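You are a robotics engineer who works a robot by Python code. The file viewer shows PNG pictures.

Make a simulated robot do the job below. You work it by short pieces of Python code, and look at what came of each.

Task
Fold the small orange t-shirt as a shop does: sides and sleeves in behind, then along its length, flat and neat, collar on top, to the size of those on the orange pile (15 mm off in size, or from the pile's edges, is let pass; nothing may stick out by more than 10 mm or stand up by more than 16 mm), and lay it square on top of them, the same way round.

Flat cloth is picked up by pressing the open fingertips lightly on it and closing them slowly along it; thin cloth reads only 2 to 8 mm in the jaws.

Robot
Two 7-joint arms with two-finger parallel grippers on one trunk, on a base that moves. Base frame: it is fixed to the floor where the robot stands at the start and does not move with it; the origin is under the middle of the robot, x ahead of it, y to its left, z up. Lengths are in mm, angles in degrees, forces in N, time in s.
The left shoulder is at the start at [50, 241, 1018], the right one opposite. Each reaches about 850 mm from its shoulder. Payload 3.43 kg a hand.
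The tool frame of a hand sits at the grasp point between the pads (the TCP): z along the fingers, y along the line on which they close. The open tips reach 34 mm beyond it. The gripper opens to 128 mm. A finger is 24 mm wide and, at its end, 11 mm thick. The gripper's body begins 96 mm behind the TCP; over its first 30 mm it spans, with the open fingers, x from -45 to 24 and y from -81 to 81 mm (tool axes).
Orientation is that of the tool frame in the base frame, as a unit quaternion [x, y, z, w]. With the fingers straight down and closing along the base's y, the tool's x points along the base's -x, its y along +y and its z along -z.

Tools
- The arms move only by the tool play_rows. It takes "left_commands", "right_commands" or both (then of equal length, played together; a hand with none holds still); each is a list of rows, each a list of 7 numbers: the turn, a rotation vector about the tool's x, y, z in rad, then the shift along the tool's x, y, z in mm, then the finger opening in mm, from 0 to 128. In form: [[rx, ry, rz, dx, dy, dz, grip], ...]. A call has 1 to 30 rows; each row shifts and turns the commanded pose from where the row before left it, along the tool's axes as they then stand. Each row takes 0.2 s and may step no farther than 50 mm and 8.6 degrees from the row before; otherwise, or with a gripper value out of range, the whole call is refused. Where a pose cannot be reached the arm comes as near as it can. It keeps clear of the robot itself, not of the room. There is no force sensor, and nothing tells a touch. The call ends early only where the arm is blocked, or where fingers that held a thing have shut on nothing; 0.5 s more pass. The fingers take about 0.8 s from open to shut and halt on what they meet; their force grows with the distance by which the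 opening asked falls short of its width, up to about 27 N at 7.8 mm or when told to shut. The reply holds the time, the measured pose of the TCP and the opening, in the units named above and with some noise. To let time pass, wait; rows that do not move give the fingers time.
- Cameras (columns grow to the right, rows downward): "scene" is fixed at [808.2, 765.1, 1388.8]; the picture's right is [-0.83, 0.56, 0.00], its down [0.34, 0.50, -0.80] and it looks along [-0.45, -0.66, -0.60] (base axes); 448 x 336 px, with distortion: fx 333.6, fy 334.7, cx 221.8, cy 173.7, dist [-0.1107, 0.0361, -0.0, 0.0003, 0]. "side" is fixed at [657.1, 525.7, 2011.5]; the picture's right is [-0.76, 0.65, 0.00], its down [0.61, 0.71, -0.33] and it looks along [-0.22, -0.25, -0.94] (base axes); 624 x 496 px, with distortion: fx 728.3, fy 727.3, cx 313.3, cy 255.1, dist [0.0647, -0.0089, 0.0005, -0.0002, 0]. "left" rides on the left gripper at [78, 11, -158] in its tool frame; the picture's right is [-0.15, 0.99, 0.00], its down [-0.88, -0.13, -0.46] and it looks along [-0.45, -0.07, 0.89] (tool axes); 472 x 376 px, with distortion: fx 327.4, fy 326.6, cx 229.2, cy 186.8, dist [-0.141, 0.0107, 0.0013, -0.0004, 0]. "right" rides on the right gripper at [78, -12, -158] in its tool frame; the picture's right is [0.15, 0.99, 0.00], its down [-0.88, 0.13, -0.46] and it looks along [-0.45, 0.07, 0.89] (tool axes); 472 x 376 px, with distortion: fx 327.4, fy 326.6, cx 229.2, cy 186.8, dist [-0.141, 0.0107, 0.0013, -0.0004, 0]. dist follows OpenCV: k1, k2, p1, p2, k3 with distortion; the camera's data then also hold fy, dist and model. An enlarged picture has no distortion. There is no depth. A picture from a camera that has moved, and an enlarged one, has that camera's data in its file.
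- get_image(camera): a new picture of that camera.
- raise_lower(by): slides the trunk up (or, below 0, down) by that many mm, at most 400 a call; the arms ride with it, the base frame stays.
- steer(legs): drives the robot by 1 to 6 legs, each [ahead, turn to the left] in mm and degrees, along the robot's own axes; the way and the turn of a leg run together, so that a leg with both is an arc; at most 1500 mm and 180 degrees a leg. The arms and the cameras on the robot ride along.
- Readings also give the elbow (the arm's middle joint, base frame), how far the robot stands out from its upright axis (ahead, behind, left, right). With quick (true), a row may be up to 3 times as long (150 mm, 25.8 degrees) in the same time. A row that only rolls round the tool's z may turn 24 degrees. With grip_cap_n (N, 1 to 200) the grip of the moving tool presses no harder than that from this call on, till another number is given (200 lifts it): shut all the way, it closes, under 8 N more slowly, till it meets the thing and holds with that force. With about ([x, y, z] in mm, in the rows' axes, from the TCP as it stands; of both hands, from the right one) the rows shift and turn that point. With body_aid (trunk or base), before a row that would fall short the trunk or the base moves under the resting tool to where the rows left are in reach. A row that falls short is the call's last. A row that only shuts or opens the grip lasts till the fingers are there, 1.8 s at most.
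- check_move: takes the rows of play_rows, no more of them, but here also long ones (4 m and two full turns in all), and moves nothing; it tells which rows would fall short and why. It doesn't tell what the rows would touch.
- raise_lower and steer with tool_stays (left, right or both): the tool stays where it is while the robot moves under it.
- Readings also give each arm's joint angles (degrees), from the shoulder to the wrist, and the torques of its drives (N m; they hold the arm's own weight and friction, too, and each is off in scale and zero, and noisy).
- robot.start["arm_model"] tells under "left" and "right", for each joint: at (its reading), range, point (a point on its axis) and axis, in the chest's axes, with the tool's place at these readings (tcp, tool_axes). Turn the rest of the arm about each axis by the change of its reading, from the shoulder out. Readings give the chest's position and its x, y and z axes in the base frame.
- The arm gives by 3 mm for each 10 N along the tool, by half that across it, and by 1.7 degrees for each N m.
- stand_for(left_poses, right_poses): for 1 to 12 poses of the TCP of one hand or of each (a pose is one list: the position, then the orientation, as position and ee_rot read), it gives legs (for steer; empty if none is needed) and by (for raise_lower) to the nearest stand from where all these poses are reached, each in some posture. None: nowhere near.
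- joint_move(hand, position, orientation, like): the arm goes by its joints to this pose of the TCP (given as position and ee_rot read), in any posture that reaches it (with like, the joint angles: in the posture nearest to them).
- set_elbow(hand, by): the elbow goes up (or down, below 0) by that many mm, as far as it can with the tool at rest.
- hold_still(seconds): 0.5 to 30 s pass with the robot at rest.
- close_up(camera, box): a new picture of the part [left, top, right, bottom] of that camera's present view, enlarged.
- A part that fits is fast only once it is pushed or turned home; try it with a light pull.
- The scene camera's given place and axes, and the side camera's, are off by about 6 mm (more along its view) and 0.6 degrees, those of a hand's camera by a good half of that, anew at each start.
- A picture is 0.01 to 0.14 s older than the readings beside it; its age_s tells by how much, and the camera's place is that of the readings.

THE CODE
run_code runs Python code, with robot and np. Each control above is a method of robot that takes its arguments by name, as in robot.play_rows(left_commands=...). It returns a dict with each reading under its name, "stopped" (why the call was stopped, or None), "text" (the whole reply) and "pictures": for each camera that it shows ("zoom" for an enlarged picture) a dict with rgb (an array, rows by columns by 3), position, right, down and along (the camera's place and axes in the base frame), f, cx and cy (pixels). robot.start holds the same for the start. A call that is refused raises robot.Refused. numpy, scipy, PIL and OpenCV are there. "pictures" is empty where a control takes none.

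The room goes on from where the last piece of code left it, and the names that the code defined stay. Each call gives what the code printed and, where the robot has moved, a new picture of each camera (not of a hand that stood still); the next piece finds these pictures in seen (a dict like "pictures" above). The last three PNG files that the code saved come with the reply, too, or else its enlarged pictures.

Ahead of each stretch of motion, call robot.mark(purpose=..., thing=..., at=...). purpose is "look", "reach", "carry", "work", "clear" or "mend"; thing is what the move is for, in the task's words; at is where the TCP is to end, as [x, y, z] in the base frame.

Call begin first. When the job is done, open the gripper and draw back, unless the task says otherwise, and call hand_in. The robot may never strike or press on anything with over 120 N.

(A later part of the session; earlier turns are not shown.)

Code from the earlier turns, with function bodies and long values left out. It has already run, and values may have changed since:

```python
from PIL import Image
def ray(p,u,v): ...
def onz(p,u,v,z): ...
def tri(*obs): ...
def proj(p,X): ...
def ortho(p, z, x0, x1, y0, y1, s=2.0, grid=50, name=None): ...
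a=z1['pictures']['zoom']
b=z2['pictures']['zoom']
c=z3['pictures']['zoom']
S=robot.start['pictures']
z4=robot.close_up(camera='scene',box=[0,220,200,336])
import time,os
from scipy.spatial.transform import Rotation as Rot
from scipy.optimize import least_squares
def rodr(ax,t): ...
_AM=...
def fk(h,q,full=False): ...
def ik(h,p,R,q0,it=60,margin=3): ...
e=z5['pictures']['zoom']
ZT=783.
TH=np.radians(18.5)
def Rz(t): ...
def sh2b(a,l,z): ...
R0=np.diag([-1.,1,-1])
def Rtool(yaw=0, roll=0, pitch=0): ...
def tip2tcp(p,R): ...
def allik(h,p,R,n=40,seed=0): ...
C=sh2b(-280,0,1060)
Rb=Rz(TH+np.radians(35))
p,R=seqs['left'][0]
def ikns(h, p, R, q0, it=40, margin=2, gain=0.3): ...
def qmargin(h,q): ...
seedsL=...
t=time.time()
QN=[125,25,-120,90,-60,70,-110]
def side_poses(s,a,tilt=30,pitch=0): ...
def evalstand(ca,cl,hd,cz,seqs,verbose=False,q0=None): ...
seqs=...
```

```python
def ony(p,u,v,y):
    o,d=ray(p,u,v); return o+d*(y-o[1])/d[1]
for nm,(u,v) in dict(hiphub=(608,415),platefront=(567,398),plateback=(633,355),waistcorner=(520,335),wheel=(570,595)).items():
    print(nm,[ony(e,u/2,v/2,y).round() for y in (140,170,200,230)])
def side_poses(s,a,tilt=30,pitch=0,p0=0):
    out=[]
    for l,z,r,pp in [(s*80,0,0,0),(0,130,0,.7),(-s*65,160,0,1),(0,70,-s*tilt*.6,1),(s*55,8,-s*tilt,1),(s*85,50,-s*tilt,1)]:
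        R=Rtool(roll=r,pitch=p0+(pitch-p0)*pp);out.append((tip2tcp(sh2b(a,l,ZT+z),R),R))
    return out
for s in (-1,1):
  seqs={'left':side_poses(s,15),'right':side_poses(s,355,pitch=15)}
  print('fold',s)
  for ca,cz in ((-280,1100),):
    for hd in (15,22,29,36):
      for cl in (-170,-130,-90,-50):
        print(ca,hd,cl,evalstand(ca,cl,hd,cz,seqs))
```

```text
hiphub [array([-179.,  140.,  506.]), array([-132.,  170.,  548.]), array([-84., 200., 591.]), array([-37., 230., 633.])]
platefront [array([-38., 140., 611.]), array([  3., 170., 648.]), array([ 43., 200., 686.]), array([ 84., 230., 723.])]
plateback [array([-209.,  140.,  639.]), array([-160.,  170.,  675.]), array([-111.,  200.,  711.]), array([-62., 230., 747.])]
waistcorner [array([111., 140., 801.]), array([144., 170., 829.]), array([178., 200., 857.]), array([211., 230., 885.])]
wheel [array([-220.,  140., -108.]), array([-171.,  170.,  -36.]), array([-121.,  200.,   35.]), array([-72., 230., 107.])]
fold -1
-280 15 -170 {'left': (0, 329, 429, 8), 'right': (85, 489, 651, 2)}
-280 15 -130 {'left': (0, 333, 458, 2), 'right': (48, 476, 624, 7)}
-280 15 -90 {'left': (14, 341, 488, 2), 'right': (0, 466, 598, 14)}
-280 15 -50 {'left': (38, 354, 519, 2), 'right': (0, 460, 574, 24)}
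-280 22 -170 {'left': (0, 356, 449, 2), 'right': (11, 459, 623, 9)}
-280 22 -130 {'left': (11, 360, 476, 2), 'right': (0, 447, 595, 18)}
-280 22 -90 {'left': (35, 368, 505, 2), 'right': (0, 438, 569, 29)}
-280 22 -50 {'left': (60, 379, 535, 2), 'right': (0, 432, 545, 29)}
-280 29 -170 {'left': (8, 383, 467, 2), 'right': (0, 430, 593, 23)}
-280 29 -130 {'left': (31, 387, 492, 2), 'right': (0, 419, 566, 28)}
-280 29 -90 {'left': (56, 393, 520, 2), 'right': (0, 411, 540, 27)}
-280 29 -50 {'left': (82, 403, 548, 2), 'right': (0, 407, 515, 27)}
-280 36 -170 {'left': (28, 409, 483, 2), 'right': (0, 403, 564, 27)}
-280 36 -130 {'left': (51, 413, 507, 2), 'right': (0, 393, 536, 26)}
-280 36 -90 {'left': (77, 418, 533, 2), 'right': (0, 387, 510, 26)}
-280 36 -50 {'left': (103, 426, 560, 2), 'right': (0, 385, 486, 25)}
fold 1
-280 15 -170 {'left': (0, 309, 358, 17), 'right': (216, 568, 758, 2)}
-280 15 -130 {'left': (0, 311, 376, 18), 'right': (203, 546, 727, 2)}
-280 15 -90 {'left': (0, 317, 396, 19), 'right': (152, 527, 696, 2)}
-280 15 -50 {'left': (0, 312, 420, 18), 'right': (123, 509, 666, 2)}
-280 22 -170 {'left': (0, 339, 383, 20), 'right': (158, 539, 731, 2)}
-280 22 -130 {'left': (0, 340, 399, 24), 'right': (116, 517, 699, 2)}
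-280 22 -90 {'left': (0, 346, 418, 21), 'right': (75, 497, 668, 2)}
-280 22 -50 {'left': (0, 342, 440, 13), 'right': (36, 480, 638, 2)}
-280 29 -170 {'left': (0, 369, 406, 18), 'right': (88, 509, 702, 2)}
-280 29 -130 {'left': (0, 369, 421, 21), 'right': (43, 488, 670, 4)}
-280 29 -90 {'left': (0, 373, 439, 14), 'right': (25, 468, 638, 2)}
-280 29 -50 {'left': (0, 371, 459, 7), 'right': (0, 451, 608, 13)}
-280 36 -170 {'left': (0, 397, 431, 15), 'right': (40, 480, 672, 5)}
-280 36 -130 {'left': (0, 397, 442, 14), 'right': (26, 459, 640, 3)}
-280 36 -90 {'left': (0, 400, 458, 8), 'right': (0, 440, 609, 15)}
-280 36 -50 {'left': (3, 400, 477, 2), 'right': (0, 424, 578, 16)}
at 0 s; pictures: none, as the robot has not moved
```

```python
for cz in (1020,1080,1140,1200):
  for s,hd in ((-1,19),(1,38)):
    seqs={'left':side_poses(s,15,tilt=25 if s<0 else 30),'right':side_poses(s,355,pitch=18,tilt=30 if s<0 else 25)}
    print(cz,s,evalstand(-262,-125,hd,cz,seqs))
seqs={'left':side_poses(-1,15,tilt=25),'right':side_poses(-1,355,pitch=18)}
evalstand(-262,-125,19,1100,seqs,True)
seqs={'left':side_poses(1,15),'right':side_poses(1,355,pitch=18,tilt=25)}
evalstand(-262,-125,38,1100,seqs,True)
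print(sh2b(-262,-125,0))
```

```text
1020 -1 {'left': (0, 368, 447, 4), 'right': (0, 427, 600, 13)}
1020 1 {'left': (0, 388, 461, 15), 'right': (0, 447, 592, 13)}
1080 -1 {'left': (0, 340, 443, 2), 'right': (0, 427, 585, 17)}
1080 1 {'left': (0, 387, 439, 14), 'right': (0, 427, 590, 17)}
1140 -1 {'left': (0, 321, 447, 2), 'right': (0, 434, 576, 20)}
1140 1 {'left': (0, 387, 424, 12), 'right': (0, 414, 594, 20)}
1200 -1 {'left': (0, 313, 460, 2), 'right': (0, 450, 573, 20)}
1200 1 {'left': (0, 397, 434, 11), 'right': (0, 409, 605, 19)}
left [ 277.  -48. -283.] [ 111.   -3. -114.  113.  -78.   59.  -90.] 0.0 0.0 370 [341. 205. 103.]
left [ 303.   28. -153.] [ 122.   18. -102.  120.  -64.   75. -104.] 0.0 0.0 341 [308. 320. 154.]
left [ 324.   89. -123.] [ 123.   31. -101.  122.  -62.   82. -114.] 0.0 0.0 333 [282. 385. 148.]
left [ 300.   20. -214.] [ 117.    2. -108.  115.  -72.   80.  -94.] 0.0 0.0 362 [330. 233. 135.]
left [ 280.  -38. -278.] [ 104.  -18. -110.   99.  -78.   89.  -87.] 0.0 0.0 427 [332. 127.  63.]
left [ 270.  -66. -236.] [ 106.  -21. -103.   94.  -75.   95.  -88.] 0.0 0.0 444 [323. 112.  74.]
right [ 598. -158. -283.] [  97.   16. -117.   57.  -70.   74. -125.] 0.0 0.0 556 [ 351. -312.   30.]
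right [ 617.  -80. -154.] [ 109.    8. -111.   58.  -76.   80. -114.] 0.0 0.0 553 [ 346. -265.   93.]
right [ 635.  -18. -125.] [ 108.   -5. -107.   44.  -81.   83. -114.] 0.0 0.0 581 [ 345. -197.   88.]
right [ 611.  -89. -216.] [ 101.   26. -107.   83.  -93.   58.  -98.] 0.0 0.0 482 [ 333. -361.   49.]
right [ 591. -147. -281.] [  90.   44. -106.   94. -102.   41.  -99.] 0.0 0.0 444 [ 288. -441.   -5.]
right [ 581. -175. -239.] [  93.   50. -102.   99.  -98.   47. -104.] 0.0 0.0 428 [ 265. -466.    6.]
left [ 344.   -9. -283.] [ 107.    7. -115.  108.  -80.   63. -123.] 0.0 0.0 389 [348. 261.  84.]
left [ 295.  -72. -153.] [ 118.   -0.  -97.  104.  -64.   77. -119.] 0.0 0.0 406 [325. 221. 142.]
left [ 255. -123. -123.] [ 121.  -10.  -92.   97.  -60.   80. -114.] 0.0 0.0 433 [308. 169. 157.]
left [ 302.  -64. -215.] [ 102.   13. -100.  109.  -70.   65. -127.] 0.0 0.0 386 [351. 290.  61.]
left [ 340.  -15. -280.] [  86.   27.  -99.  105.  -71.   62. -148.] 0.0 0.0 404 [335. 364. -24.]
left [ 358.    8. -238.] [  87.   31.  -92.  104.  -68.   70. -150.] 0.0 0.0 407 [326. 383. -15.]
right [ 612. -218. -283.] [  97.   21. -118.   53.  -68.   74. -115.] 0.0 0.0 565 [ 345. -334.   28.]
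right [ 557. -277. -154.] [ 117.   40. -117.   86.  -81.   81. -100.] 0.0 0.0 473 [ 277. -425.  105.]
right [ 515. -326. -125.] [ 122.   52. -114.  100.  -89.   86.  -97.] 0.0 0.0 421 [ 228. -475.  100.]
right [ 560. -268. -216.] [ 106.   29. -116.   80.  -92.   88.  -96.] 0.0 0.0 492 [ 322. -374.   71.]
right [ 597. -221. -280.] [  93.    8. -116.   49.  -94.   93. -105.] 0.0 0.0 571 [ 360. -265.    7.]
right [ 616. -197. -238.] [  94.    1. -113.   37.  -94.   97. -111.] 0.0 0.0 591 [ 360. -227.   14.]
[284.2  104.33   0.  ]
at 0 s; pictures: none, as the robot has not moved
```

```python
robot.mark(purpose='reach',thing='small orange t-shirt',at=[520,295,1180])
r=robot.raise_lower(by=65)
r=robot.steer(legs=[[304,38]])
print(r['text'])
```

```text
clock: 4.0
left_position: [305.8, 536.1, 1131.4]
left_ee_rot: [-0.327, 0.945, 0.0, -0.002]
left_finger_gap: 128.0
left_joint angles: [9.0, 131.5, 23.5, 109.8, -38.8, 101.2, -149.1]
left_joint torques: [3.3, 9.2, 6.09, -2.96, -0.07, 0.08, 0.03]
left_elbow: [19.0, 487.0, 1295.0]
right_position: [513.0, 293.8, 1177.3]
right_ee_rot: [-0.327, 0.945, 0.0, 0.0]
right_finger_gap: 128.0
right_joint angles: [150.3, 8.1, -100.5, 81.7, -31.1, 98.9, -107.5]
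right_joint torques: [7.82, 3.45, 3.03, -4.91, 0.07, 0.17, 0.0]
right_elbow: [607.0, 15.0, 1350.0]
trunk travel left (down, up): [-254.0, 147.0]
robot x, y, heading: [280.7, 97.3, 38.1]
stands out: [350.0, 280.0, 540.0, 330.0]
chest position: [280.3, 96.7, 1082.9]
chest axes: [[0.7868, 0.6172, 0.0002], [-0.6172, 0.7868, 0.0001], [-0.0001, -0.0002, 1.0]]
at 4 s; pictures: scene, right, left, side
```

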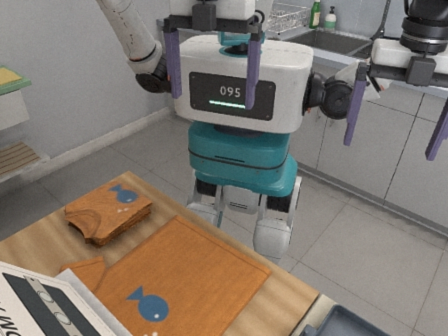

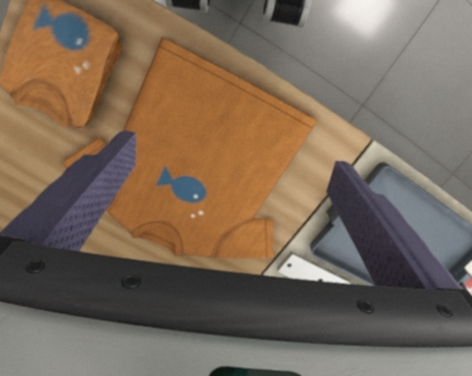

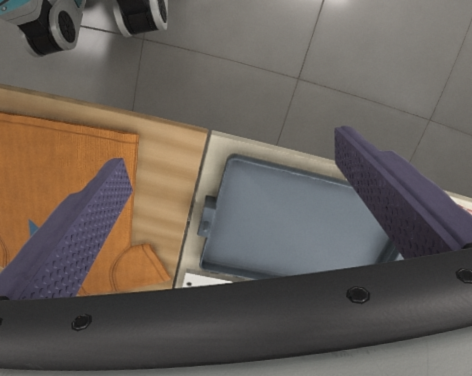

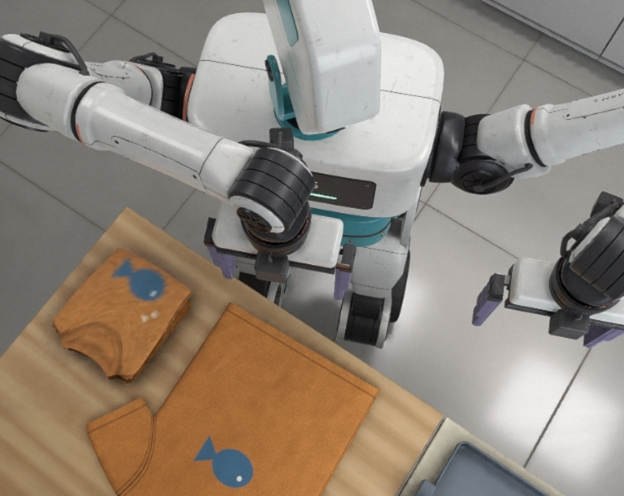

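```python
P1=dict(seen)
def zoom(cam,box,name=None,scale=2):
    z=robot.close_up(camera=cam,box=list(box))['pictures']['zoom']
    if name:
        im=Image.fromarray(z['rgb']);im.resize((int(im.width*scale),int(im.height*scale)),Image.BICUBIC).save(name)
    return z
R1a=zoom('right',[60,20,340,270],'a.png')
R1b=zoom('right',[0,0,170,140],'b.png')
L1a=zoom('left',[0,90,260,300],'c.png')
print({k:v for k,v in R1a.items() if k!='rgb'})
```

```text
{'position': array([ 458.3,  236.1, 1335.6]), 'right': array([-0.73,  0.69,  0.  ]), 'down': array([0.61, 0.65, 0.46]), 'along': array([ 0.31,  0.33, -0.89]), 'f': 454.9, 'cx': 282.5, 'cy': 254.6, 'age_s': 0.015}
at 4 s; pictures: a.png, b.png, c.png
```

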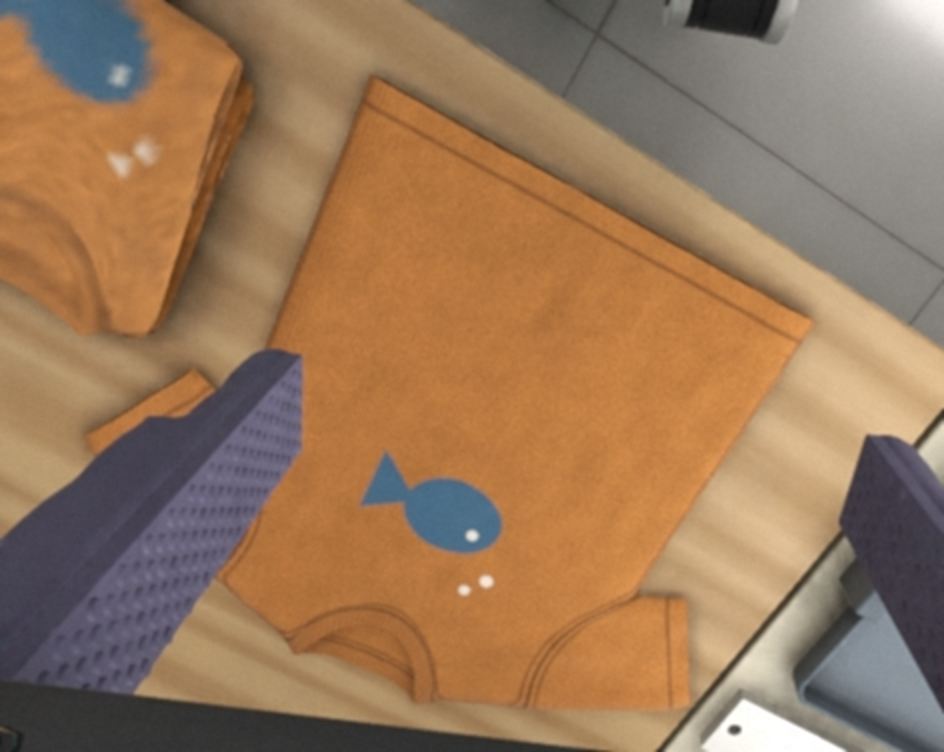

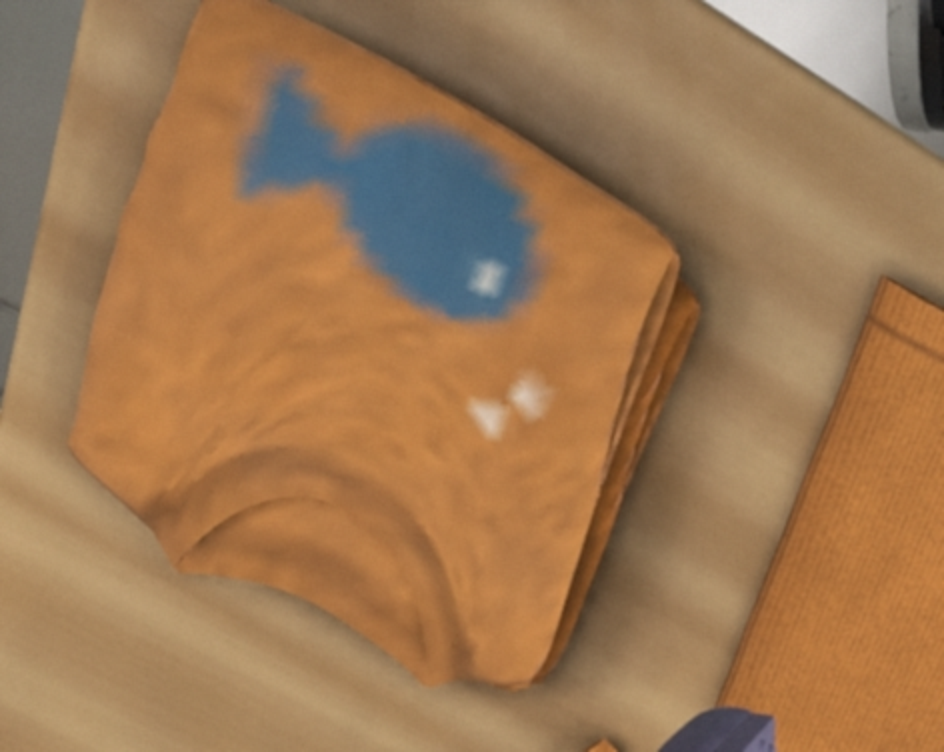

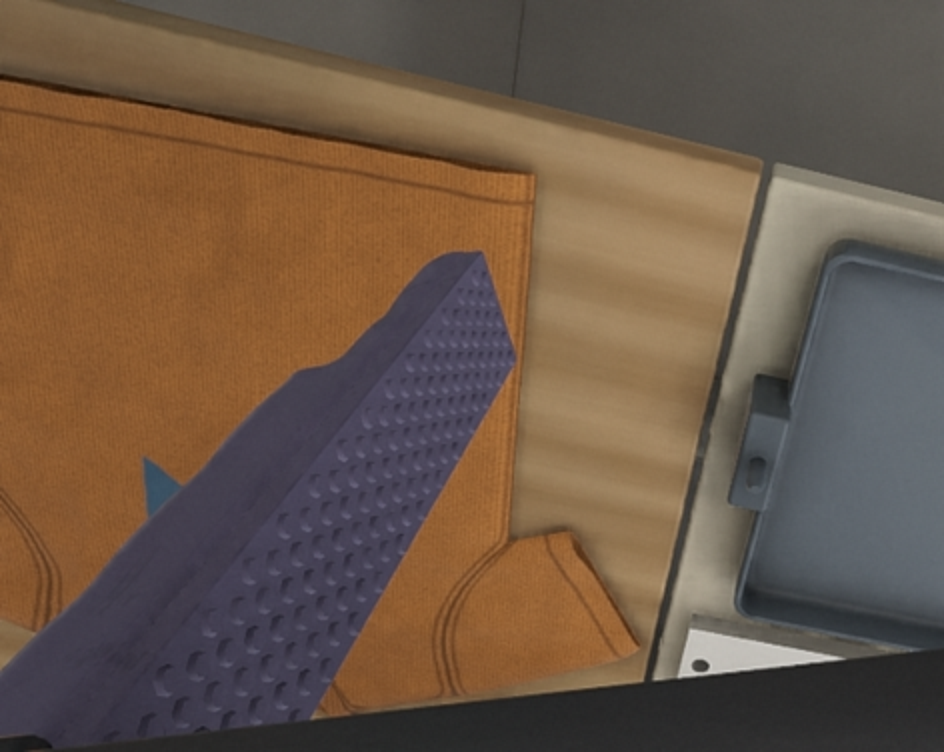

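```python
_=zoom('right',[120,205,200,268],'a.png')
_=zoom('left',[70,105,150,168],'b.png')
_=zoom('scene',[200,235,280,295],'c.png')
```

```text
at 4 s; pictures: a.png, b.png, c.png
```

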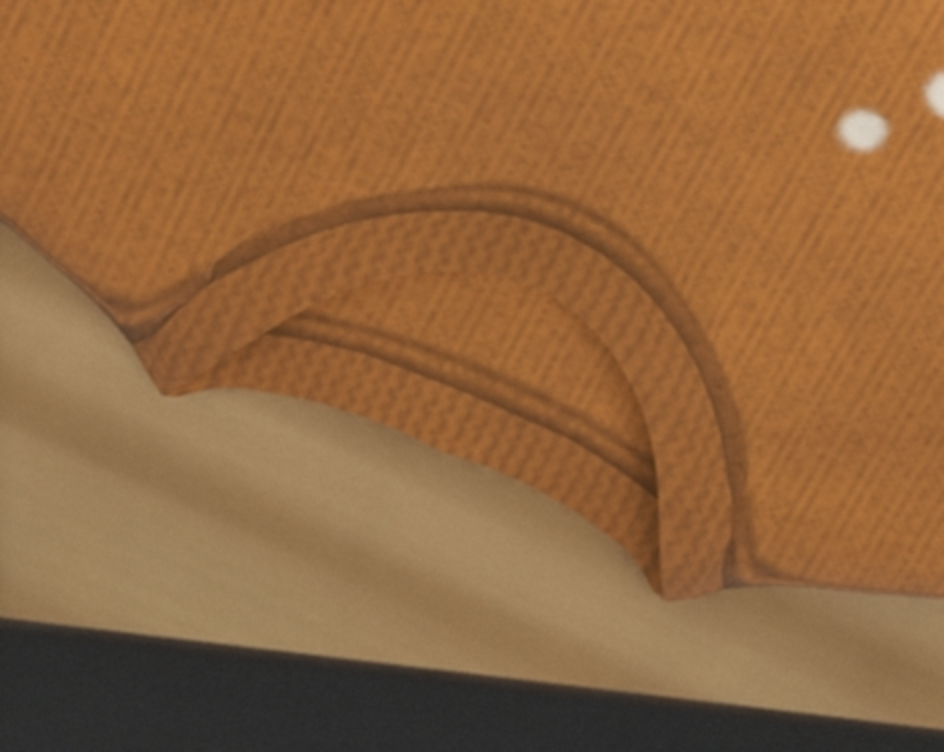

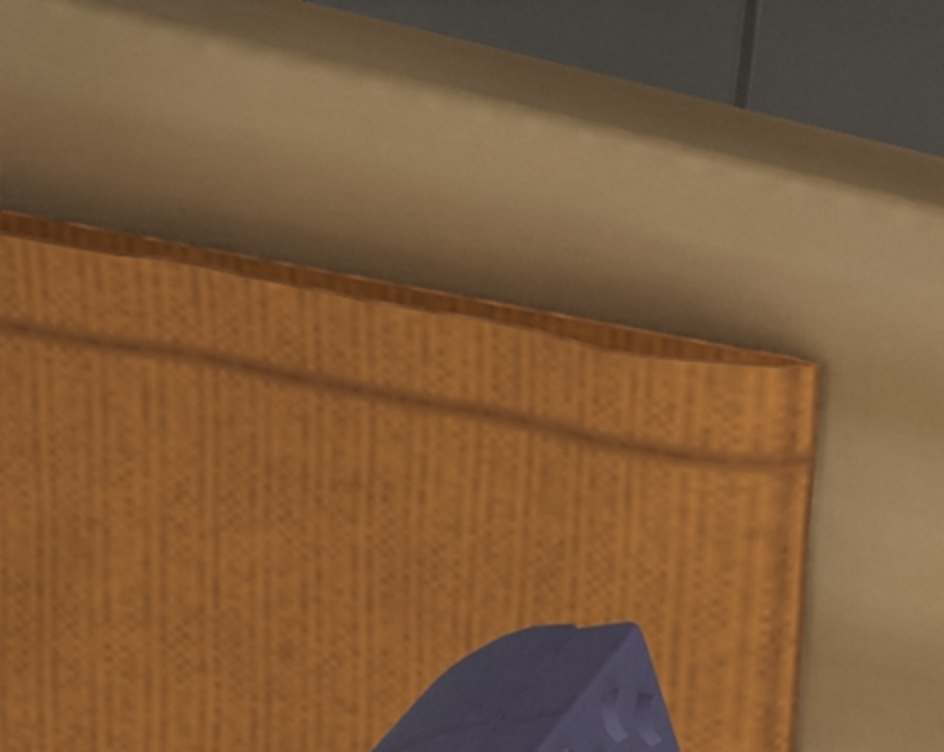

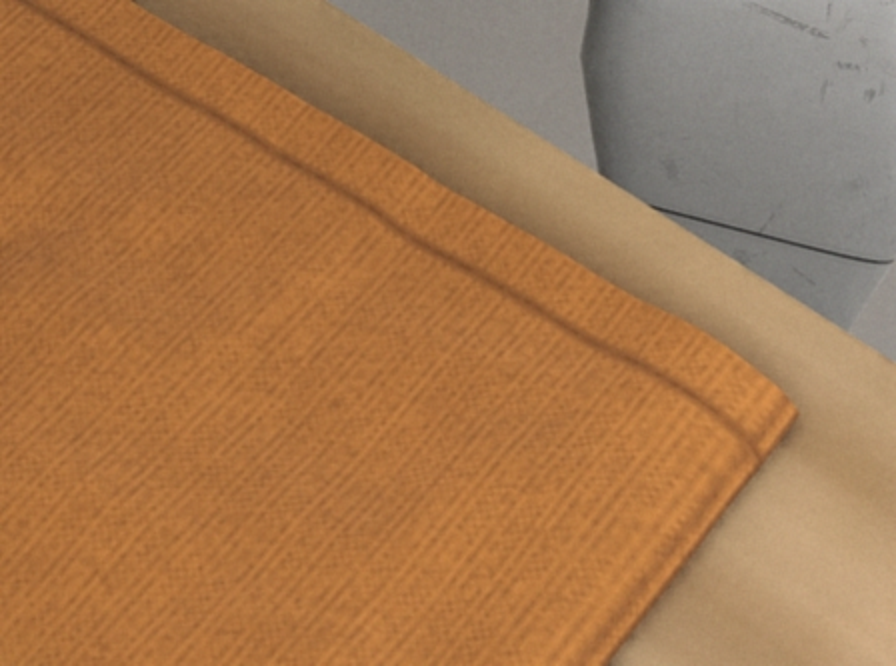

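```python
def h2(u,v):return ((u+.5)/2-.5,(v+.5)/2-.5)
V={'a':(a,'side',0),'b':(b,'scene',0),'c':(c,'side',0),'z4':(z4['pictures']['zoom'],'scene',0),'SL':(S['left'],'left',0),'SR':(S['right'],'right',0),'R1a':(R1a,'right',1),'R1b':(R1b,'right',1),'L1a':(L1a,'left',1)}
OB={
'hemR':dict(R1a=h2(374,75),a=(340,197),b=(270,129),SL=(156,254),SR=(296,231),R1b=h2(885,277),z4=h2(797,63)),
'hemL':dict(R1a=h2(812,322),L1a=h2(535,175),a=(564,328),b=(405,211),SL=(322,184),SR=(449,208)),
'eye':dict(R1a=h2(472,536),a=(354,459),b=(240,275.5),z4=h2(709,497)),
'bub1':dict(R1a=h2(486.5,581.5),z4=h2(699,579),b=(237,303.5)),
'bub2':dict(R1a=h2(464,590),z4=h2(659,590),b=(223.5,307.5)),
'tail1':dict(R1a=h2(386,451),L1a=h2(145,457),a=(309,396),z4=h2(649,364)),
'tail2':dict(R1a=h2(361,505),a=(287,432),z4=h2(577,427)),
'slL1':dict(R1a=h2(686,599),L1a=h2(571,531)),
'slL2':dict(R1a=h2(691,705),L1a=h2(640,651)),
'pitL':dict(R1a=h2(637,594),L1a=h2(509,540)),
'slR1':dict(R1a=h2(195,369),a=(209,338),z4=h2(479,241)),
'slR2':dict(R1a=h2(85,440),a=(127,379)),
'tcorn':dict(a=(186,54),b=(202,66),SR=(150,224)),
'screw':dict(R1a=h2(735,730),L1a=h2(700,665)),
'peye':dict(R1b=h2(487,277),c=(405,186),b=(202,107),R1a=h2(120,75)),
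'pb1':dict(R1b=h2(527,396),c=(411,246),R1a=h2(147,151),z4=h2(586,42)),
'pb2':dict(R1b=h2(489,416),c=(380,257),R1a=h2(121,163),z4=h2(557,46)),
'pcR':dict(R1b=h2(180,570),c=(146,339),z4=h2(315,86)),
'pcL':dict(R1b=h2(430,686),c=(277,428),z4=h2(403,163)),
'pFR':dict(R1b=h2(70,445),c=(117,263)),
'pNL':dict(R1b=h2(677,257),c=(516,181),b=(236,111)),
}
def adj(p,d):
    q=dict(p);M=np.array([p['right'],p['down'],p['along']]).T
    q['position']=np.array(p['position'])+M@d[:3]
    M2=M@Rot.from_rotvec(np.radians(d[3:6])).as_matrix()
    q['right'],q['down'],q['along']=M2.T
    return q
CAMS=['side','scene','left','right']
def BA(V,OB,extra=None):
    names=list(OB);X0=np.array([tri(*[(V[k][0],*uv) for k,uv in OB[n].items()])[0] for n in names])
    shots=sorted({(v[1],v[2]) for v in V.values() if v[1] in('left','right')})
    def unpack(x):
        cam={cn:x[6*i:6*i+6] for i,cn in enumerate(CAMS)};o=24
        sh={s:x[o+6*i:o+6*i+6] for i,s in enumerate(shots)};o+=6*len(shots)
        return cam,sh,x[o:].reshape(-1,3)
    def res(x):
        cam,sh,X=unpack(x);r=[]
        PV={k:adj(v[0],cam[v[1]]+sh.get((v[1],v[2]),0)) for k,v in V.items()}
        for n,Xi in zip(names,X):
            for k,uv in OB[n].items():
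                sg=max(0.7,PV[k]['f']/800)*(1.6 if n[0]=='p' and n[1]!='i' else 1)
                r+=list((proj(PV[k],Xi)-uv)/sg)
        for cn in CAMS:
            s=np.array([4,4,6,.4,.4,.4]) if cn in('side','scene') else np.array([2,2,3,.25,.25,.25])
            r+=list(cam[cn]/s)
        for s in shots:r+=list(sh[s]/np.array([.8,.8,.8,.1,.1,.1]))
        if extra:r+=list(extra(dict(zip(names,X))))
        return np.array(r)
    s=least_squares(res,np.r_[np.zeros(24+6*len(shots)),X0.ravel()],loss='soft_l1')
    cam,sh,X=unpack(s.x)
    cov=np.linalg.inv(s.jac.T@s.jac);sd=np.sqrt(np.diag(cov))[24+6*len(shots):].reshape(-1,3)
    return cam,dict(zip(names,X)),dict(zip(names,sd)),s
flat=['hemR','hemL','slL1','slL2','pitL','slR1','slR2']
def extra(X):
    z=np.mean([X[n][2] for n in flat])
    return [(X[n][2]-z)/1.0 for n in flat]+[(X[n][2]-z-2)/1.5 for n in('eye','bub1','bub2','tail1','tail2')]+[(X['tcorn'][2]-z+3)/2]
CAL,X,sd,s_=BA(V,OB,extra)
print(np.sqrt(np.mean(s_.fun**2)),CAL)
for n in X:print(n,X[n].round(1),sd[n].round(1))
```

```text
0.5114973179745917 {'side': array([-0.67,  1.88,  3.69, -0.18, -0.13,  0.01]), 'scene': array([-0.14, -2.54, -7.64,  0.54,  0.24, -0.69]), 'left': array([-0.53, -0.24,  5.1 ,  0.22,  0.07, -0.08]), 'right': array([ 0.28, -0.41, -5.49,  0.19, -0.4 , -0.1 ])}
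hemR [545.2 167.7 776.6] [3.1 2.5 5.8]
hemL [451.8 450.6 776. ] [2.7 2.  5.8]
eye [716.3 407.8 779.2] [3.9 2.4 5.8]
bub1 [736.1 440.9 778.9] [4.1 2.5 5.8]
bub2 [753.  435.3 778.5] [4.2 2.5 5.8]
tail1 [711.9 324.2 778.5] [4.  2.5 5.8]
tail2 [754.6 338.5 778.7] [4.2 2.5 5.7]
slL1 [642.  553.3 776.4] [3.7 2.5 5.8]
slL2 [703.6 628.3 777.3] [4.2 3.  5.9]
pitL [665.4 524.4 776.9] [3.8 2.5 5.8]
slR1 [758.6 200.4 777.2] [4.4 2.9 5.8]
slR2 [853.4 179.1 776.6] [5.2 3.2 5.8]
tcorn [ 574.8 -100.1  771. ] [3.9 3.9 6.3]
screw [687.3 662.8 788.1] [4.4 3.3 6.6]
peye [637.7  78.5 808.4] [3.8 3.3 6.4]
pb1 [658.7 110.1 808.5] [3.8 3.1 6.1]
pb2 [674.6 103.9 807.8] [3.9 3.1 6.1]
pcR [805.8  54.1 803.2] [4.9 3.7 6. ]
pcL [778.5 142.4 800.2] [4.6 3.2 5.9]
pFR [792.8   5.4 804.7] [5.4 4.4 7.6]
pNL [587.4 118.  804.3] [3.4 3.  6.5]
at 4 s; pictures: none, as the robot has not moved
```

```python
ZT=773.;TH=np.radians(18.3);H0=np.array([498.5,309.2,0])
def b2sh(P):
    d=(np.asarray(P,float)-H0)@Rz(TH);return d
def cal(p,cam):return adj(p,CAL[cam])
def orthoS(p,z,a0,a1,l0,l1,s=2.0,grid=50,name=None):
    q=dict(p);Rm=Rz(TH).T
    q['position']=Rm@(np.array(p['position'])-H0)
    for k in('right','down','along'):q[k]=Rm@np.array(p[k])
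    return ortho(q,z,a0,a1,l0,l1,s,grid,name)
for n in X:print(n,b2sh(X[n]).round(1))
_=orthoS(cal(R1a,'right'),777.5,-40,440,-270,270,2,50,'a.png')
_=orthoS(cal(c,'side'),804,-30,250,-420,-180,3,20,'b.png')
_=orthoS(cal(R1b,'right'),804,-30,250,-420,-180,3,20,'c.png')
```

```text
hemR [  -0.1 -149.   776.6]
hemL [  0.  148.9 776. ]
eye [237.8  25.2 779.2]
bub1 [267.   50.4 778.9]
bub2 [281.3  39.8 778.5]
tail1 [207.3 -52.8 778.5]
tail2 [252.3 -52.6 778.7]
slL1 [212.9 186.7 776.4]
slL2 [294.9 238.6 777.3]
pitL [226.  152.  776.9]
slR1 [ 212.8 -185.   777.2]
slR2 [ 296.1 -235.   776.6]
tcorn [ -56.1 -412.6  771. ]
screw [290.3 276.5 788.1]
peye [  59.7 -262.7  808.4]
pb1 [  89.5 -239.4  808.5]
pb2 [ 102.7 -250.2  807.8]
pcR [ 211.6 -338.7  803.2]
pcL [ 213.4 -246.3  800.2]
pFR [ 184.1 -380.9  804.7]
pNL [  24.4 -209.4  804.3]
at 4 s; pictures: a.png, b.png, c.png
```

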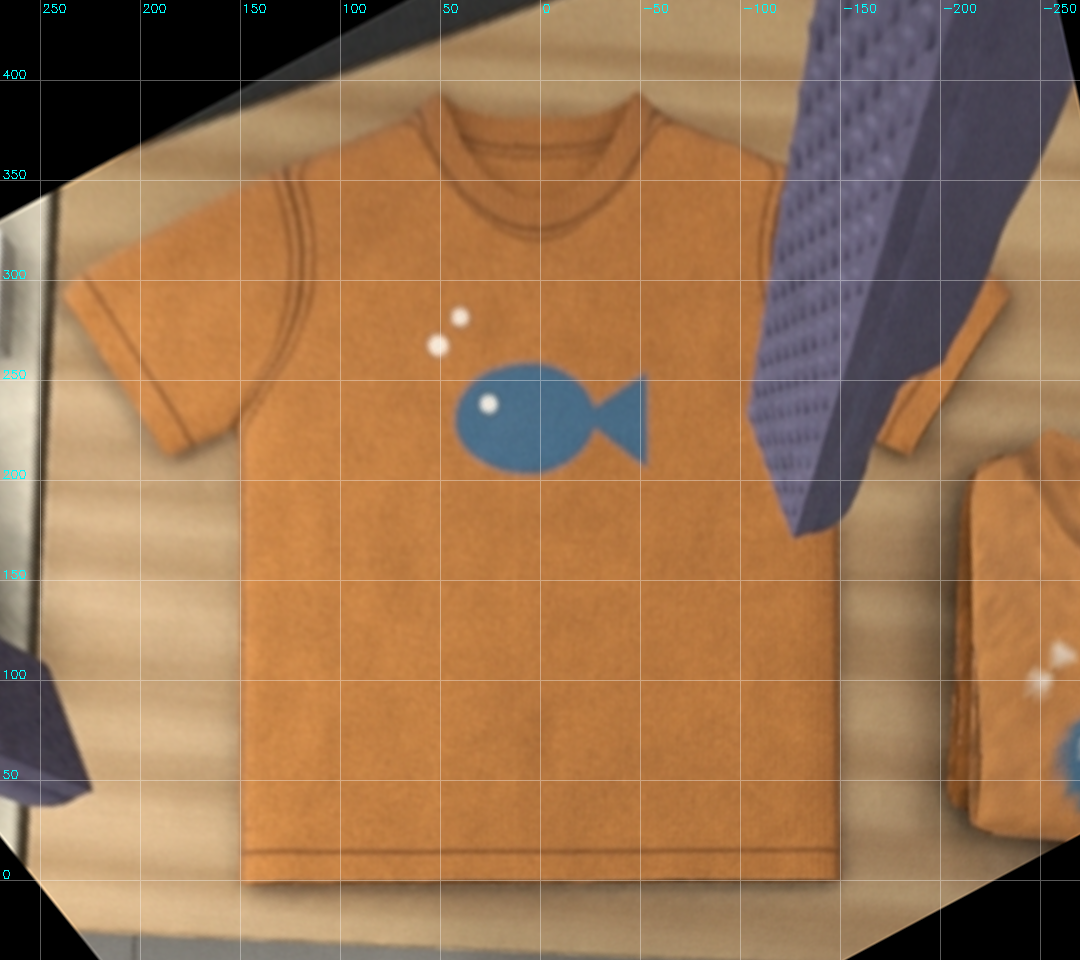

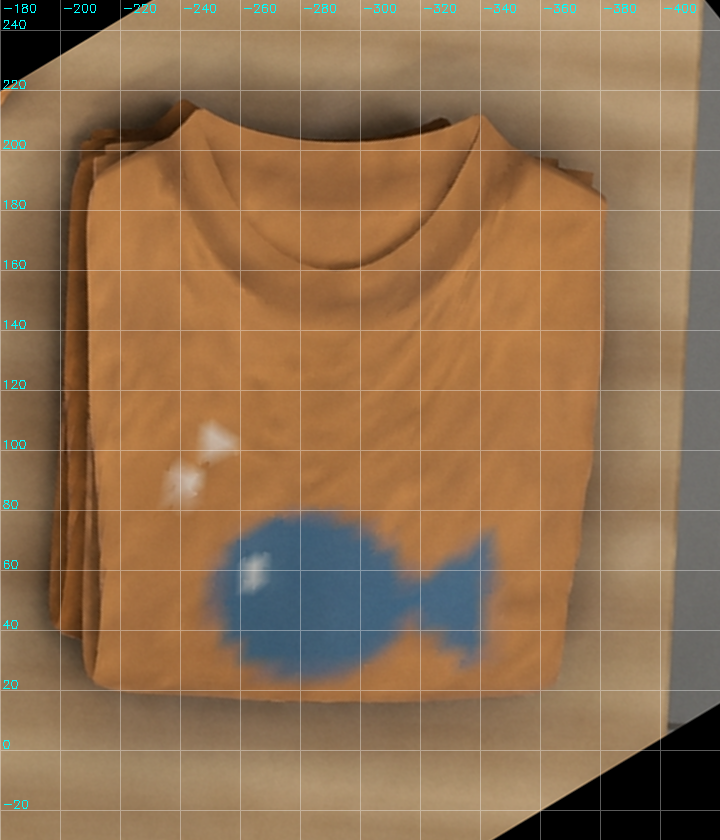

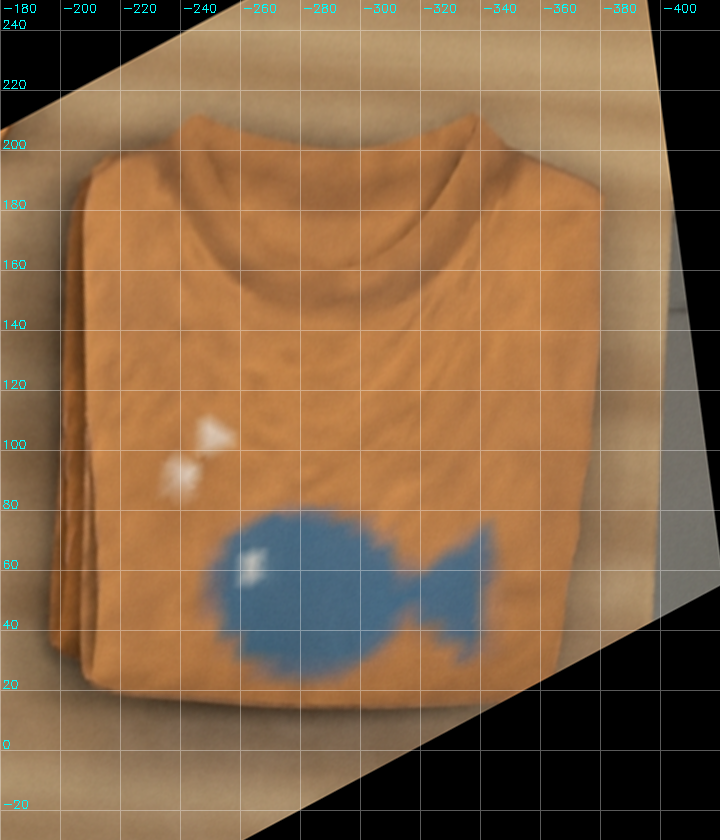

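```python
from scipy.spatial.transform import Slerp
from scipy.interpolate import PchipInterpolator
LAST=r
CMD={}
def meas(r,h):return np.array(r[h+'_position'],float),Rot.from_quat(r[h+'_ee_rot']).as_matrix()
GRIP={'left':128.,'right':128.}
def sync(r,hs=('left','right')):
    for h in hs:CMD[h]=meas(r,h)
sync(r)
def pose(a,l,z,yaw=0,roll=0,pitch=0):
    # fingertip centre at (a,l) in the shirt frame, z above the table
    R=Rtool(yaw,roll,pitch);return (tip2tcp(sh2b(a,l,ZT+z),R),R)
def tipof(pR):
    t=b2sh(pR[0]+34*pR[1][:,2]);t[2]-=ZT;return t
def torows(start,poses,grips):
    p,R=start;rows=[]
    for (p2,R2),g in zip(poses,grips):
        rv=Rot.from_matrix(R.T@R2).as_rotvec();d=R.T@(p2-p)
        rows.append([float(x) for x in(*rv,*d,g)]);p,R=p2,R2
    return rows
def path(start,wps,n,g0=None,gs=None,ease=True,ts=None):
    # smooth path from start through waypoints, n rows
    P=[start]+list(wps);R_0=start[1]
    pos=np.array([p+34*R[:,2] for p,R in P]);rv=np.array([Rot.from_matrix(R@R_0.T).as_rotvec() for p,R in P])
    if ts is None:
        d=np.maximum(np.linalg.norm(np.diff(pos,axis=0),axis=1),np.linalg.norm(np.diff(rv,axis=0),axis=1)*300)+1e-3
        ts=np.r_[0,np.cumsum(d)]/d.sum()
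    u=np.arange(1,n+1)/n
    if ease:u=u-0.75*np.sin(2*np.pi*u)/(2*np.pi)
    Y=PchipInterpolator(ts,np.c_[pos,rv])(u)
    out=[]
    for y in Y:
        R=Rot.from_rotvec(y[3:]).as_matrix()@R_0;out.append((y[:3]-34*R[:,2],R))
    if gs is None:G=[g0]*n
    else:G=list(np.interp(u,ts,[g0]+list(gs)))
    return out,G
def report(r):
    for h in('left','right'):
        m=meas(r,h);c=CMD[h]
        print(h,'tip',tipof(m).round(1),'err',((m[0]-c[0])@Rz(TH)).round(1),'rot',np.degrees(Rot.from_matrix(m[1]@c[1].T).as_rotvec()@Rz(TH)).round(1),'gap',r[h+'_finger_gap'],'q',np.round(r[h+'_joint angles']),'tq',r[h+'_joint torques'])
    print('clock',r['clock'],'stopped',r['stopped'],'chest',r['chest position'],r['robot x, y, heading'])
def mk(plan):
    return {h+'_commands':torows(CMD[h],*plan[h]) for h in plan}
def check(plan):
    k=mk(plan)
    for h in k:
        A=np.array(k[h]);print(h,len(A),'max step',np.linalg.norm(A[:,3:6],axis=1).max().round(1),np.degrees(np.linalg.norm(A[:,:3],axis=1).max()).round(1))
    rr=robot.check_move(**k);print(rr['text']);return rr
def play(plan,quiet=False,**kw):
    global LAST
    r=robot.play_rows(**mk(plan),**kw);LAST=r
    for h in plan:CMD[h]=plan[h][0][-1];GRIP[h]=plan[h][1][-1]
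    if r['stopped']:print(r['text'])
    if not quiet:report(r)
    return r
print(tipof(CMD['right']),tipof(CMD['left']))
Rl=Rz(np.radians(33))@rodr((0,1,0),np.radians(-47))@R0
pl={'right':path(CMD['right'],[(np.array([670,320,1130.]),Rl)],11,128)}
_=check(pl)
```

```text
[  8.93 -19.17 370.3 ] [-111.85  275.93  324.4 ]
right_commands 11 max step 26.2 7.5
every row is in reach
at 4 s; pictures: scene, side
```

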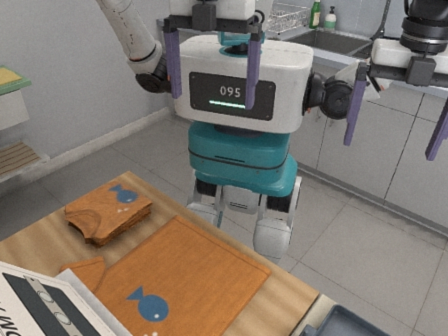

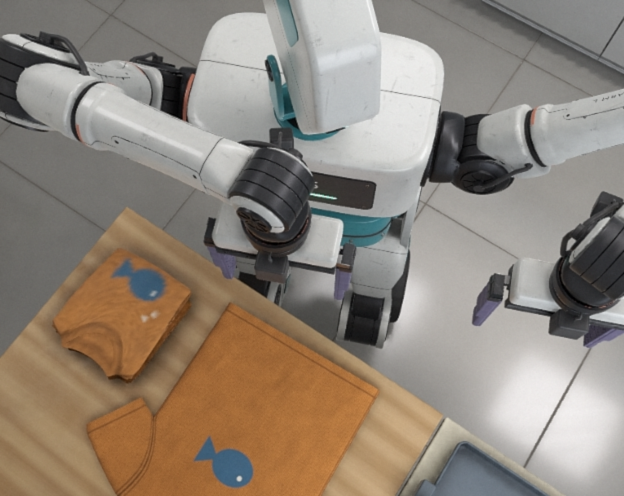

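```python
robot.mark(purpose='look',thing='room above the t-shirt',at=[670,320,1130])
r=play(pl)
```

```text
left tip [-111.5  276.   324.5] err [0.3 0.1 0.1] rot [0. 0. 0.] gap 128.0 q [   9.  132.   24.  110.  -39.  101. -149.] tq [3.29, 9.7, 6.11, -2.93, -0.07, 0.04, 0.04]
right tip [191.1 -37.7 333.6] err [ 0.9 -0.5 -0.2] rot [0.2 0.2 0. ] gap 128.0 q [ 153.   21. -110.  116.  -82.   74.  -86.] tq [7.37, 1.15, 3.41, -5.08, -0.65, 0.15, -0.04]
clock 6.5 stopped None chest [280.8, 96.9, 1082.9] [280.9, 97.5, 38.1]
at 7 s; pictures: scene, right, side
```

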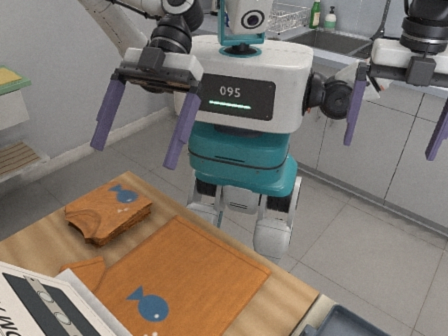

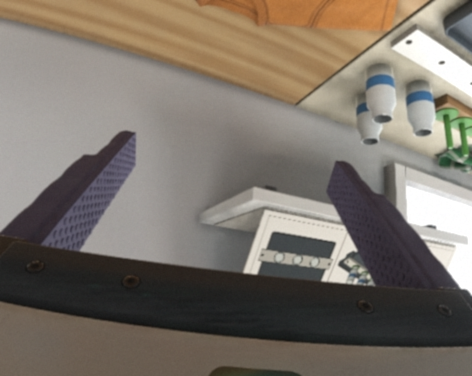

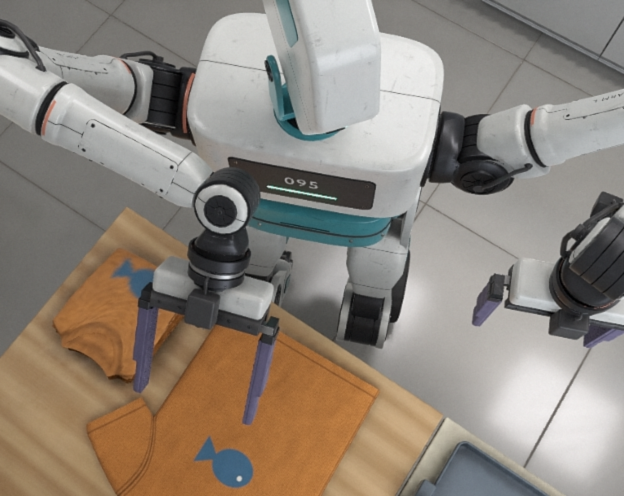

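```python
R2=zoom('right',[180,150,350,290],'a.png')
R2f=cal(seen['right'],'right')
sc=cal(z4['pictures']['zoom'],'scene')
for uv in ((254,187),(252,197)):
    Xc,e_=tri((sc,165,148.5),(R2f,*uv));print(Xc,b2sh(Xc),e_)
for uv in ((0,27),(296,104)):print('table back',b2sh(onz(R2f,*uv,ZT)))
for uv in ((203,210),(199,221),(330,208)):print(b2sh(onz(R2f,*uv,Xc[2]-10)),b2sh(onz(R2f,*uv,Xc[2])))
```

```text
[ 822.18  466.24 1067.64] [ 356.62   47.46 1067.64] [2.9177363717132208, 2.917736371713385]
[ 824.54  470.9  1076.99] [ 360.33   51.14 1076.99] [1.0657584981275465, 1.0657584981276096]
table back [ 587.83 -407.38  773.  ]
table back [580.19 232.65 773.  ]
[ 533.45   34.69 1066.99] [ 487.34   22.98 1076.99]
[ 644.56   57.49 1066.99] [ 588.83   43.81 1076.99]
[ 374.82  177.35 1066.99] [ 342.44  153.3  1076.99]
at 7 s; pictures: a.png
```

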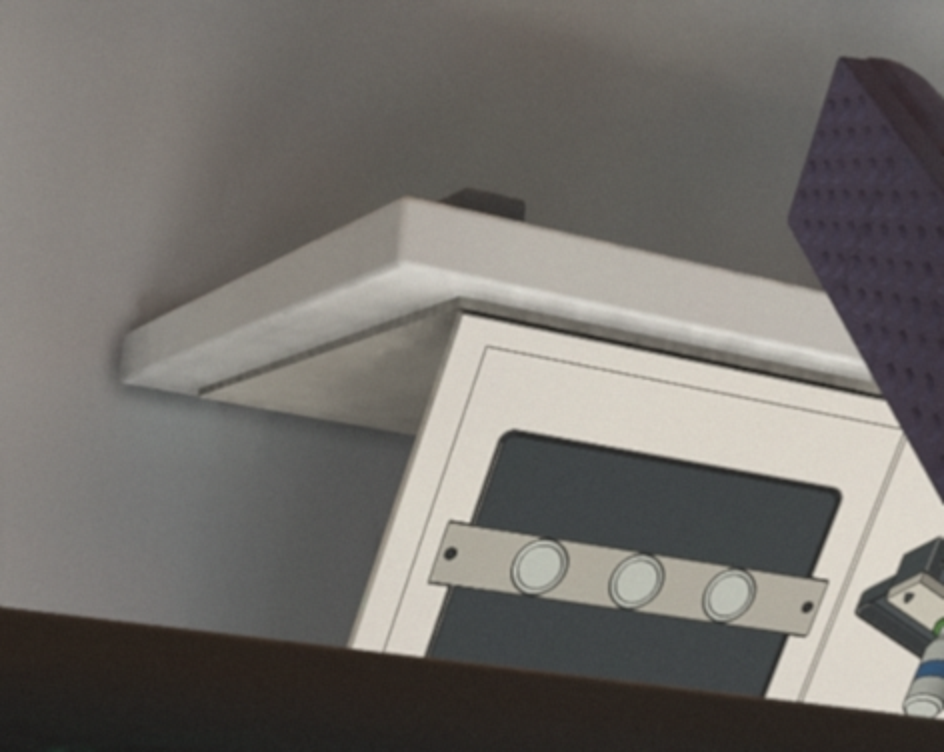

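```python
CA,CL=b2sh([280.8,97.3,0])[:2];print(CA,CL)
# clearance of a hand to the shelf and its card
def hand_pts(g=50):
    P=[]
    for y in(-g/2-14,g/2+14):
        for x in(-12,12):
            for z in(34,0,-50,-96):P.append((x,y,z))
    for y in(-81,-40,0,40,81):
        for x in(-26,26):
            for z in(-96,-126,-160):P.append((x,y,z))
    for y in(-20,20):
        for z in(-96,-116,-140):P.append((-47,y,z))
    for t in np.arange(0,360,30):
        for z in(-170,-200,-236,-280):P.append((48*np.cos(np.radians(t)),48*np.sin(np.radians(t)),z))
    return np.array(P,float)
HP=hand_pts()
def shelf_clear(pR):
    W=b2sh(pR[0]+HP@pR[1].T)
    da=np.maximum(0,358+(W[:,1]-50)*.058-W[:,0]);dl=np.maximum(0,48-W[:,1]);dz=np.maximum(0,1058-W[:,2])
    return np.sqrt(da**2+dl**2+dz**2).min()
near=[pose(17,-84,0),pose(17,0,110,roll=10),pose(17,80,145,roll=15),pose(17,-20,70,roll=22),pose(17,-100,8,roll=25),pose(17,-115,50,roll=22)]
for p0 in (0,8):
  far=[pose(350,-84,0,pitch=p0),pose(350,0,110,roll=15,pitch=20),pose(350,80,145,roll=22,pitch=27),pose(350,-20,70,roll=25,pitch=22),pose(350,-100,8,roll=28,pitch=15),pose(350,-120,50,roll=25,pitch=15)]
  print([round(shelf_clear(p)) for p in far])
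  for hd in(5,8,11,14,17,19.8):
    print(p0,hd,evalstand(CA,CL,hd,1083,{'left':near,'right':far}))
```

```text
-273.22492790213556 -132.82710104821535
[84, 39, 26, 82, 181, 171]
0 5 {'left': (0, 296, 422, 11), 'right': (11, 503, 623, 9)}
0 8 {'left': (0, 308, 431, 8), 'right': (0, 490, 610, 10)}
0 11 {'left': (0, 320, 439, 6), 'right': (0, 477, 597, 21)}
0 14 {'left': (0, 331, 448, 3), 'right': (0, 464, 584, 28)}
0 17 {'left': (0, 343, 456, 2), 'right': (0, 452, 572, 31)}
0 19.8 {'left': (0, 353, 463, 2), 'right': (0, 440, 560, 30)}
[93, 39, 26, 82, 181, 171]
8 5 {'left': (0, 296, 422, 11), 'right': (0, 503, 590, 14)}
8 8 {'left': (0, 308, 431, 8), 'right': (0, 490, 577, 19)}
8 11 {'left': (0, 320, 439, 6), 'right': (0, 477, 564, 24)}
8 14 {'left': (0, 331, 448, 3), 'right': (0, 464, 552, 28)}
8 17 {'left': (0, 343, 456, 2), 'right': (0, 452, 539, 29)}
8 19.8 {'left': (0, 353, 463, 2), 'right': (0, 440, 527, 28)}
at 7 s; pictures: none, as the robot has not moved
```

```python
GW=46.
pl={'right':path(CMD['right'],[pose(285,-70,200,yaw=4,pitch=18),pose(350,-84,65)],13,128,[80,GW])}
print([round(shelf_clear(p)) for p in pl['right'][0]])
rr=check(pl)
if 'every row is in reach' in rr['text']:
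    robot.mark(purpose='reach',thing='t-shirt, shoulder on the right fold line',at=[float(x) for x in pl['right'][0][-1][0]])
    r=play(pl)
    R3=r['pictures']['right']
    p,R=pose(17,-84,110)
    C=np.array(r['chest position']);Rb=np.array(r['chest axes']).T
    q,ep,er=ikns('left',Rb.T@(p-C),Rb.T@R,QN);print(q.round(),ep,er)
    robot.mark(purpose='reach',thing='t-shirt, hem on the right fold line',at=[float(x) for x in p])
    r=robot.joint_move(hand='left',position=[float(x) for x in p],orientation=[float(x) for x in Rot.from_matrix(R).as_quat()],like=[float(x) for x in q])
    CMD['left']=(p,R);LAST=r;report(r)
```

```text
[169, 162, 151, 136, 122, 118, 89, 63, 51, 47, 50, 54, 57]
right_commands 13 max step 42.8 6.9
every row is in reach
left tip [-111.7  276.2  324.4] err [0.2 0.3 0. ] rot [0. 0. 0.] gap 128.0 q [   9.  132.   24.  110.  -39.  101. -149.] tq [3.11, 9.33, 6.06, -2.96, -0.06, 0.04, 0.03]
right tip [350.4 -84.   64.5] err [ 0.4  0.  -0.5] rot [-0.  -0.1  0.2] gap 45.9 q [ 106.   16. -119.   55.  -63.   79. -128.] tq [17.5, -0.62, 4.14, -2.59, 0.01, 0.05, 0.08]
clock 9.5 stopped None chest [280.6, 97.0, 1082.3] [280.9, 97.5, 38.1]
Traceback (most recent call last):
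  File "code21", line 9, in <module>
    R3=r['pictures']['right']
       ~~~~~~~~~~~~~^^^^^^^^^
KeyError: 'right'
at 10 s; pictures: scene, right, side
```

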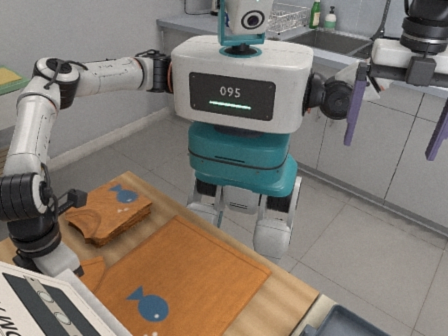

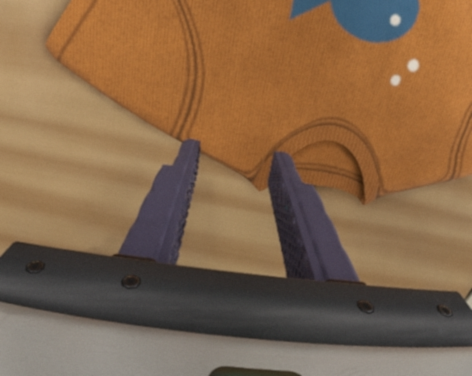

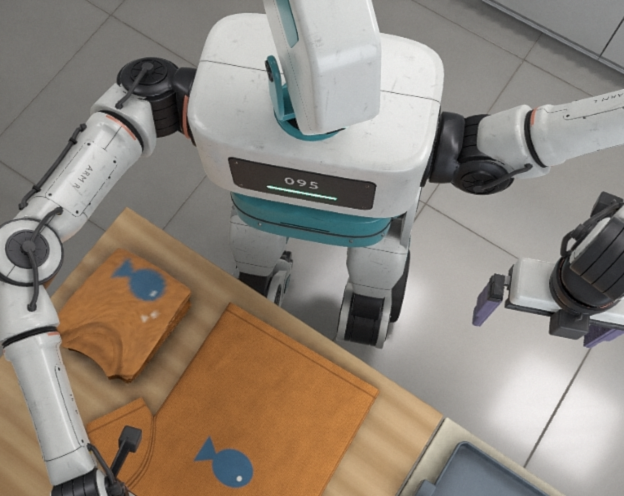

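```python
R3=seen['right']
p,R=pose(17,-84,105)
C=np.array(r['chest position']);Rb=np.array(r['chest axes']).T
q,ep,er=ikns('left',Rb.T@(p-C),Rb.T@R,QN);print(q.round(),ep,er)
robot.mark(purpose='reach',thing='t-shirt, hem on the right fold line',at=[float(x) for x in p])
r=robot.joint_move(hand='left',position=[float(x) for x in p],orientation=[float(x) for x in Rot.from_matrix(R).as_quat()],like=[float(x) for x in q])
CMD['left']=(p,R);LAST=r;report(r)
```

```text
[ 118.    3. -100.  110.  -65.   73.  -99.] 1.4228607195221903e-13 7.955658739085728e-15
Traceback (most recent call last):
  File "code22", line 7, in <module>
    r=robot.joint_move(hand='left',position=[float(x) for x in p],orientation=[float(x) for x in Rot.from_matrix(R).as_quat()],like=[float(x) for x in q])
Refused: it found no way there; nothing moved
at 10 s; pictures: scene, side
```

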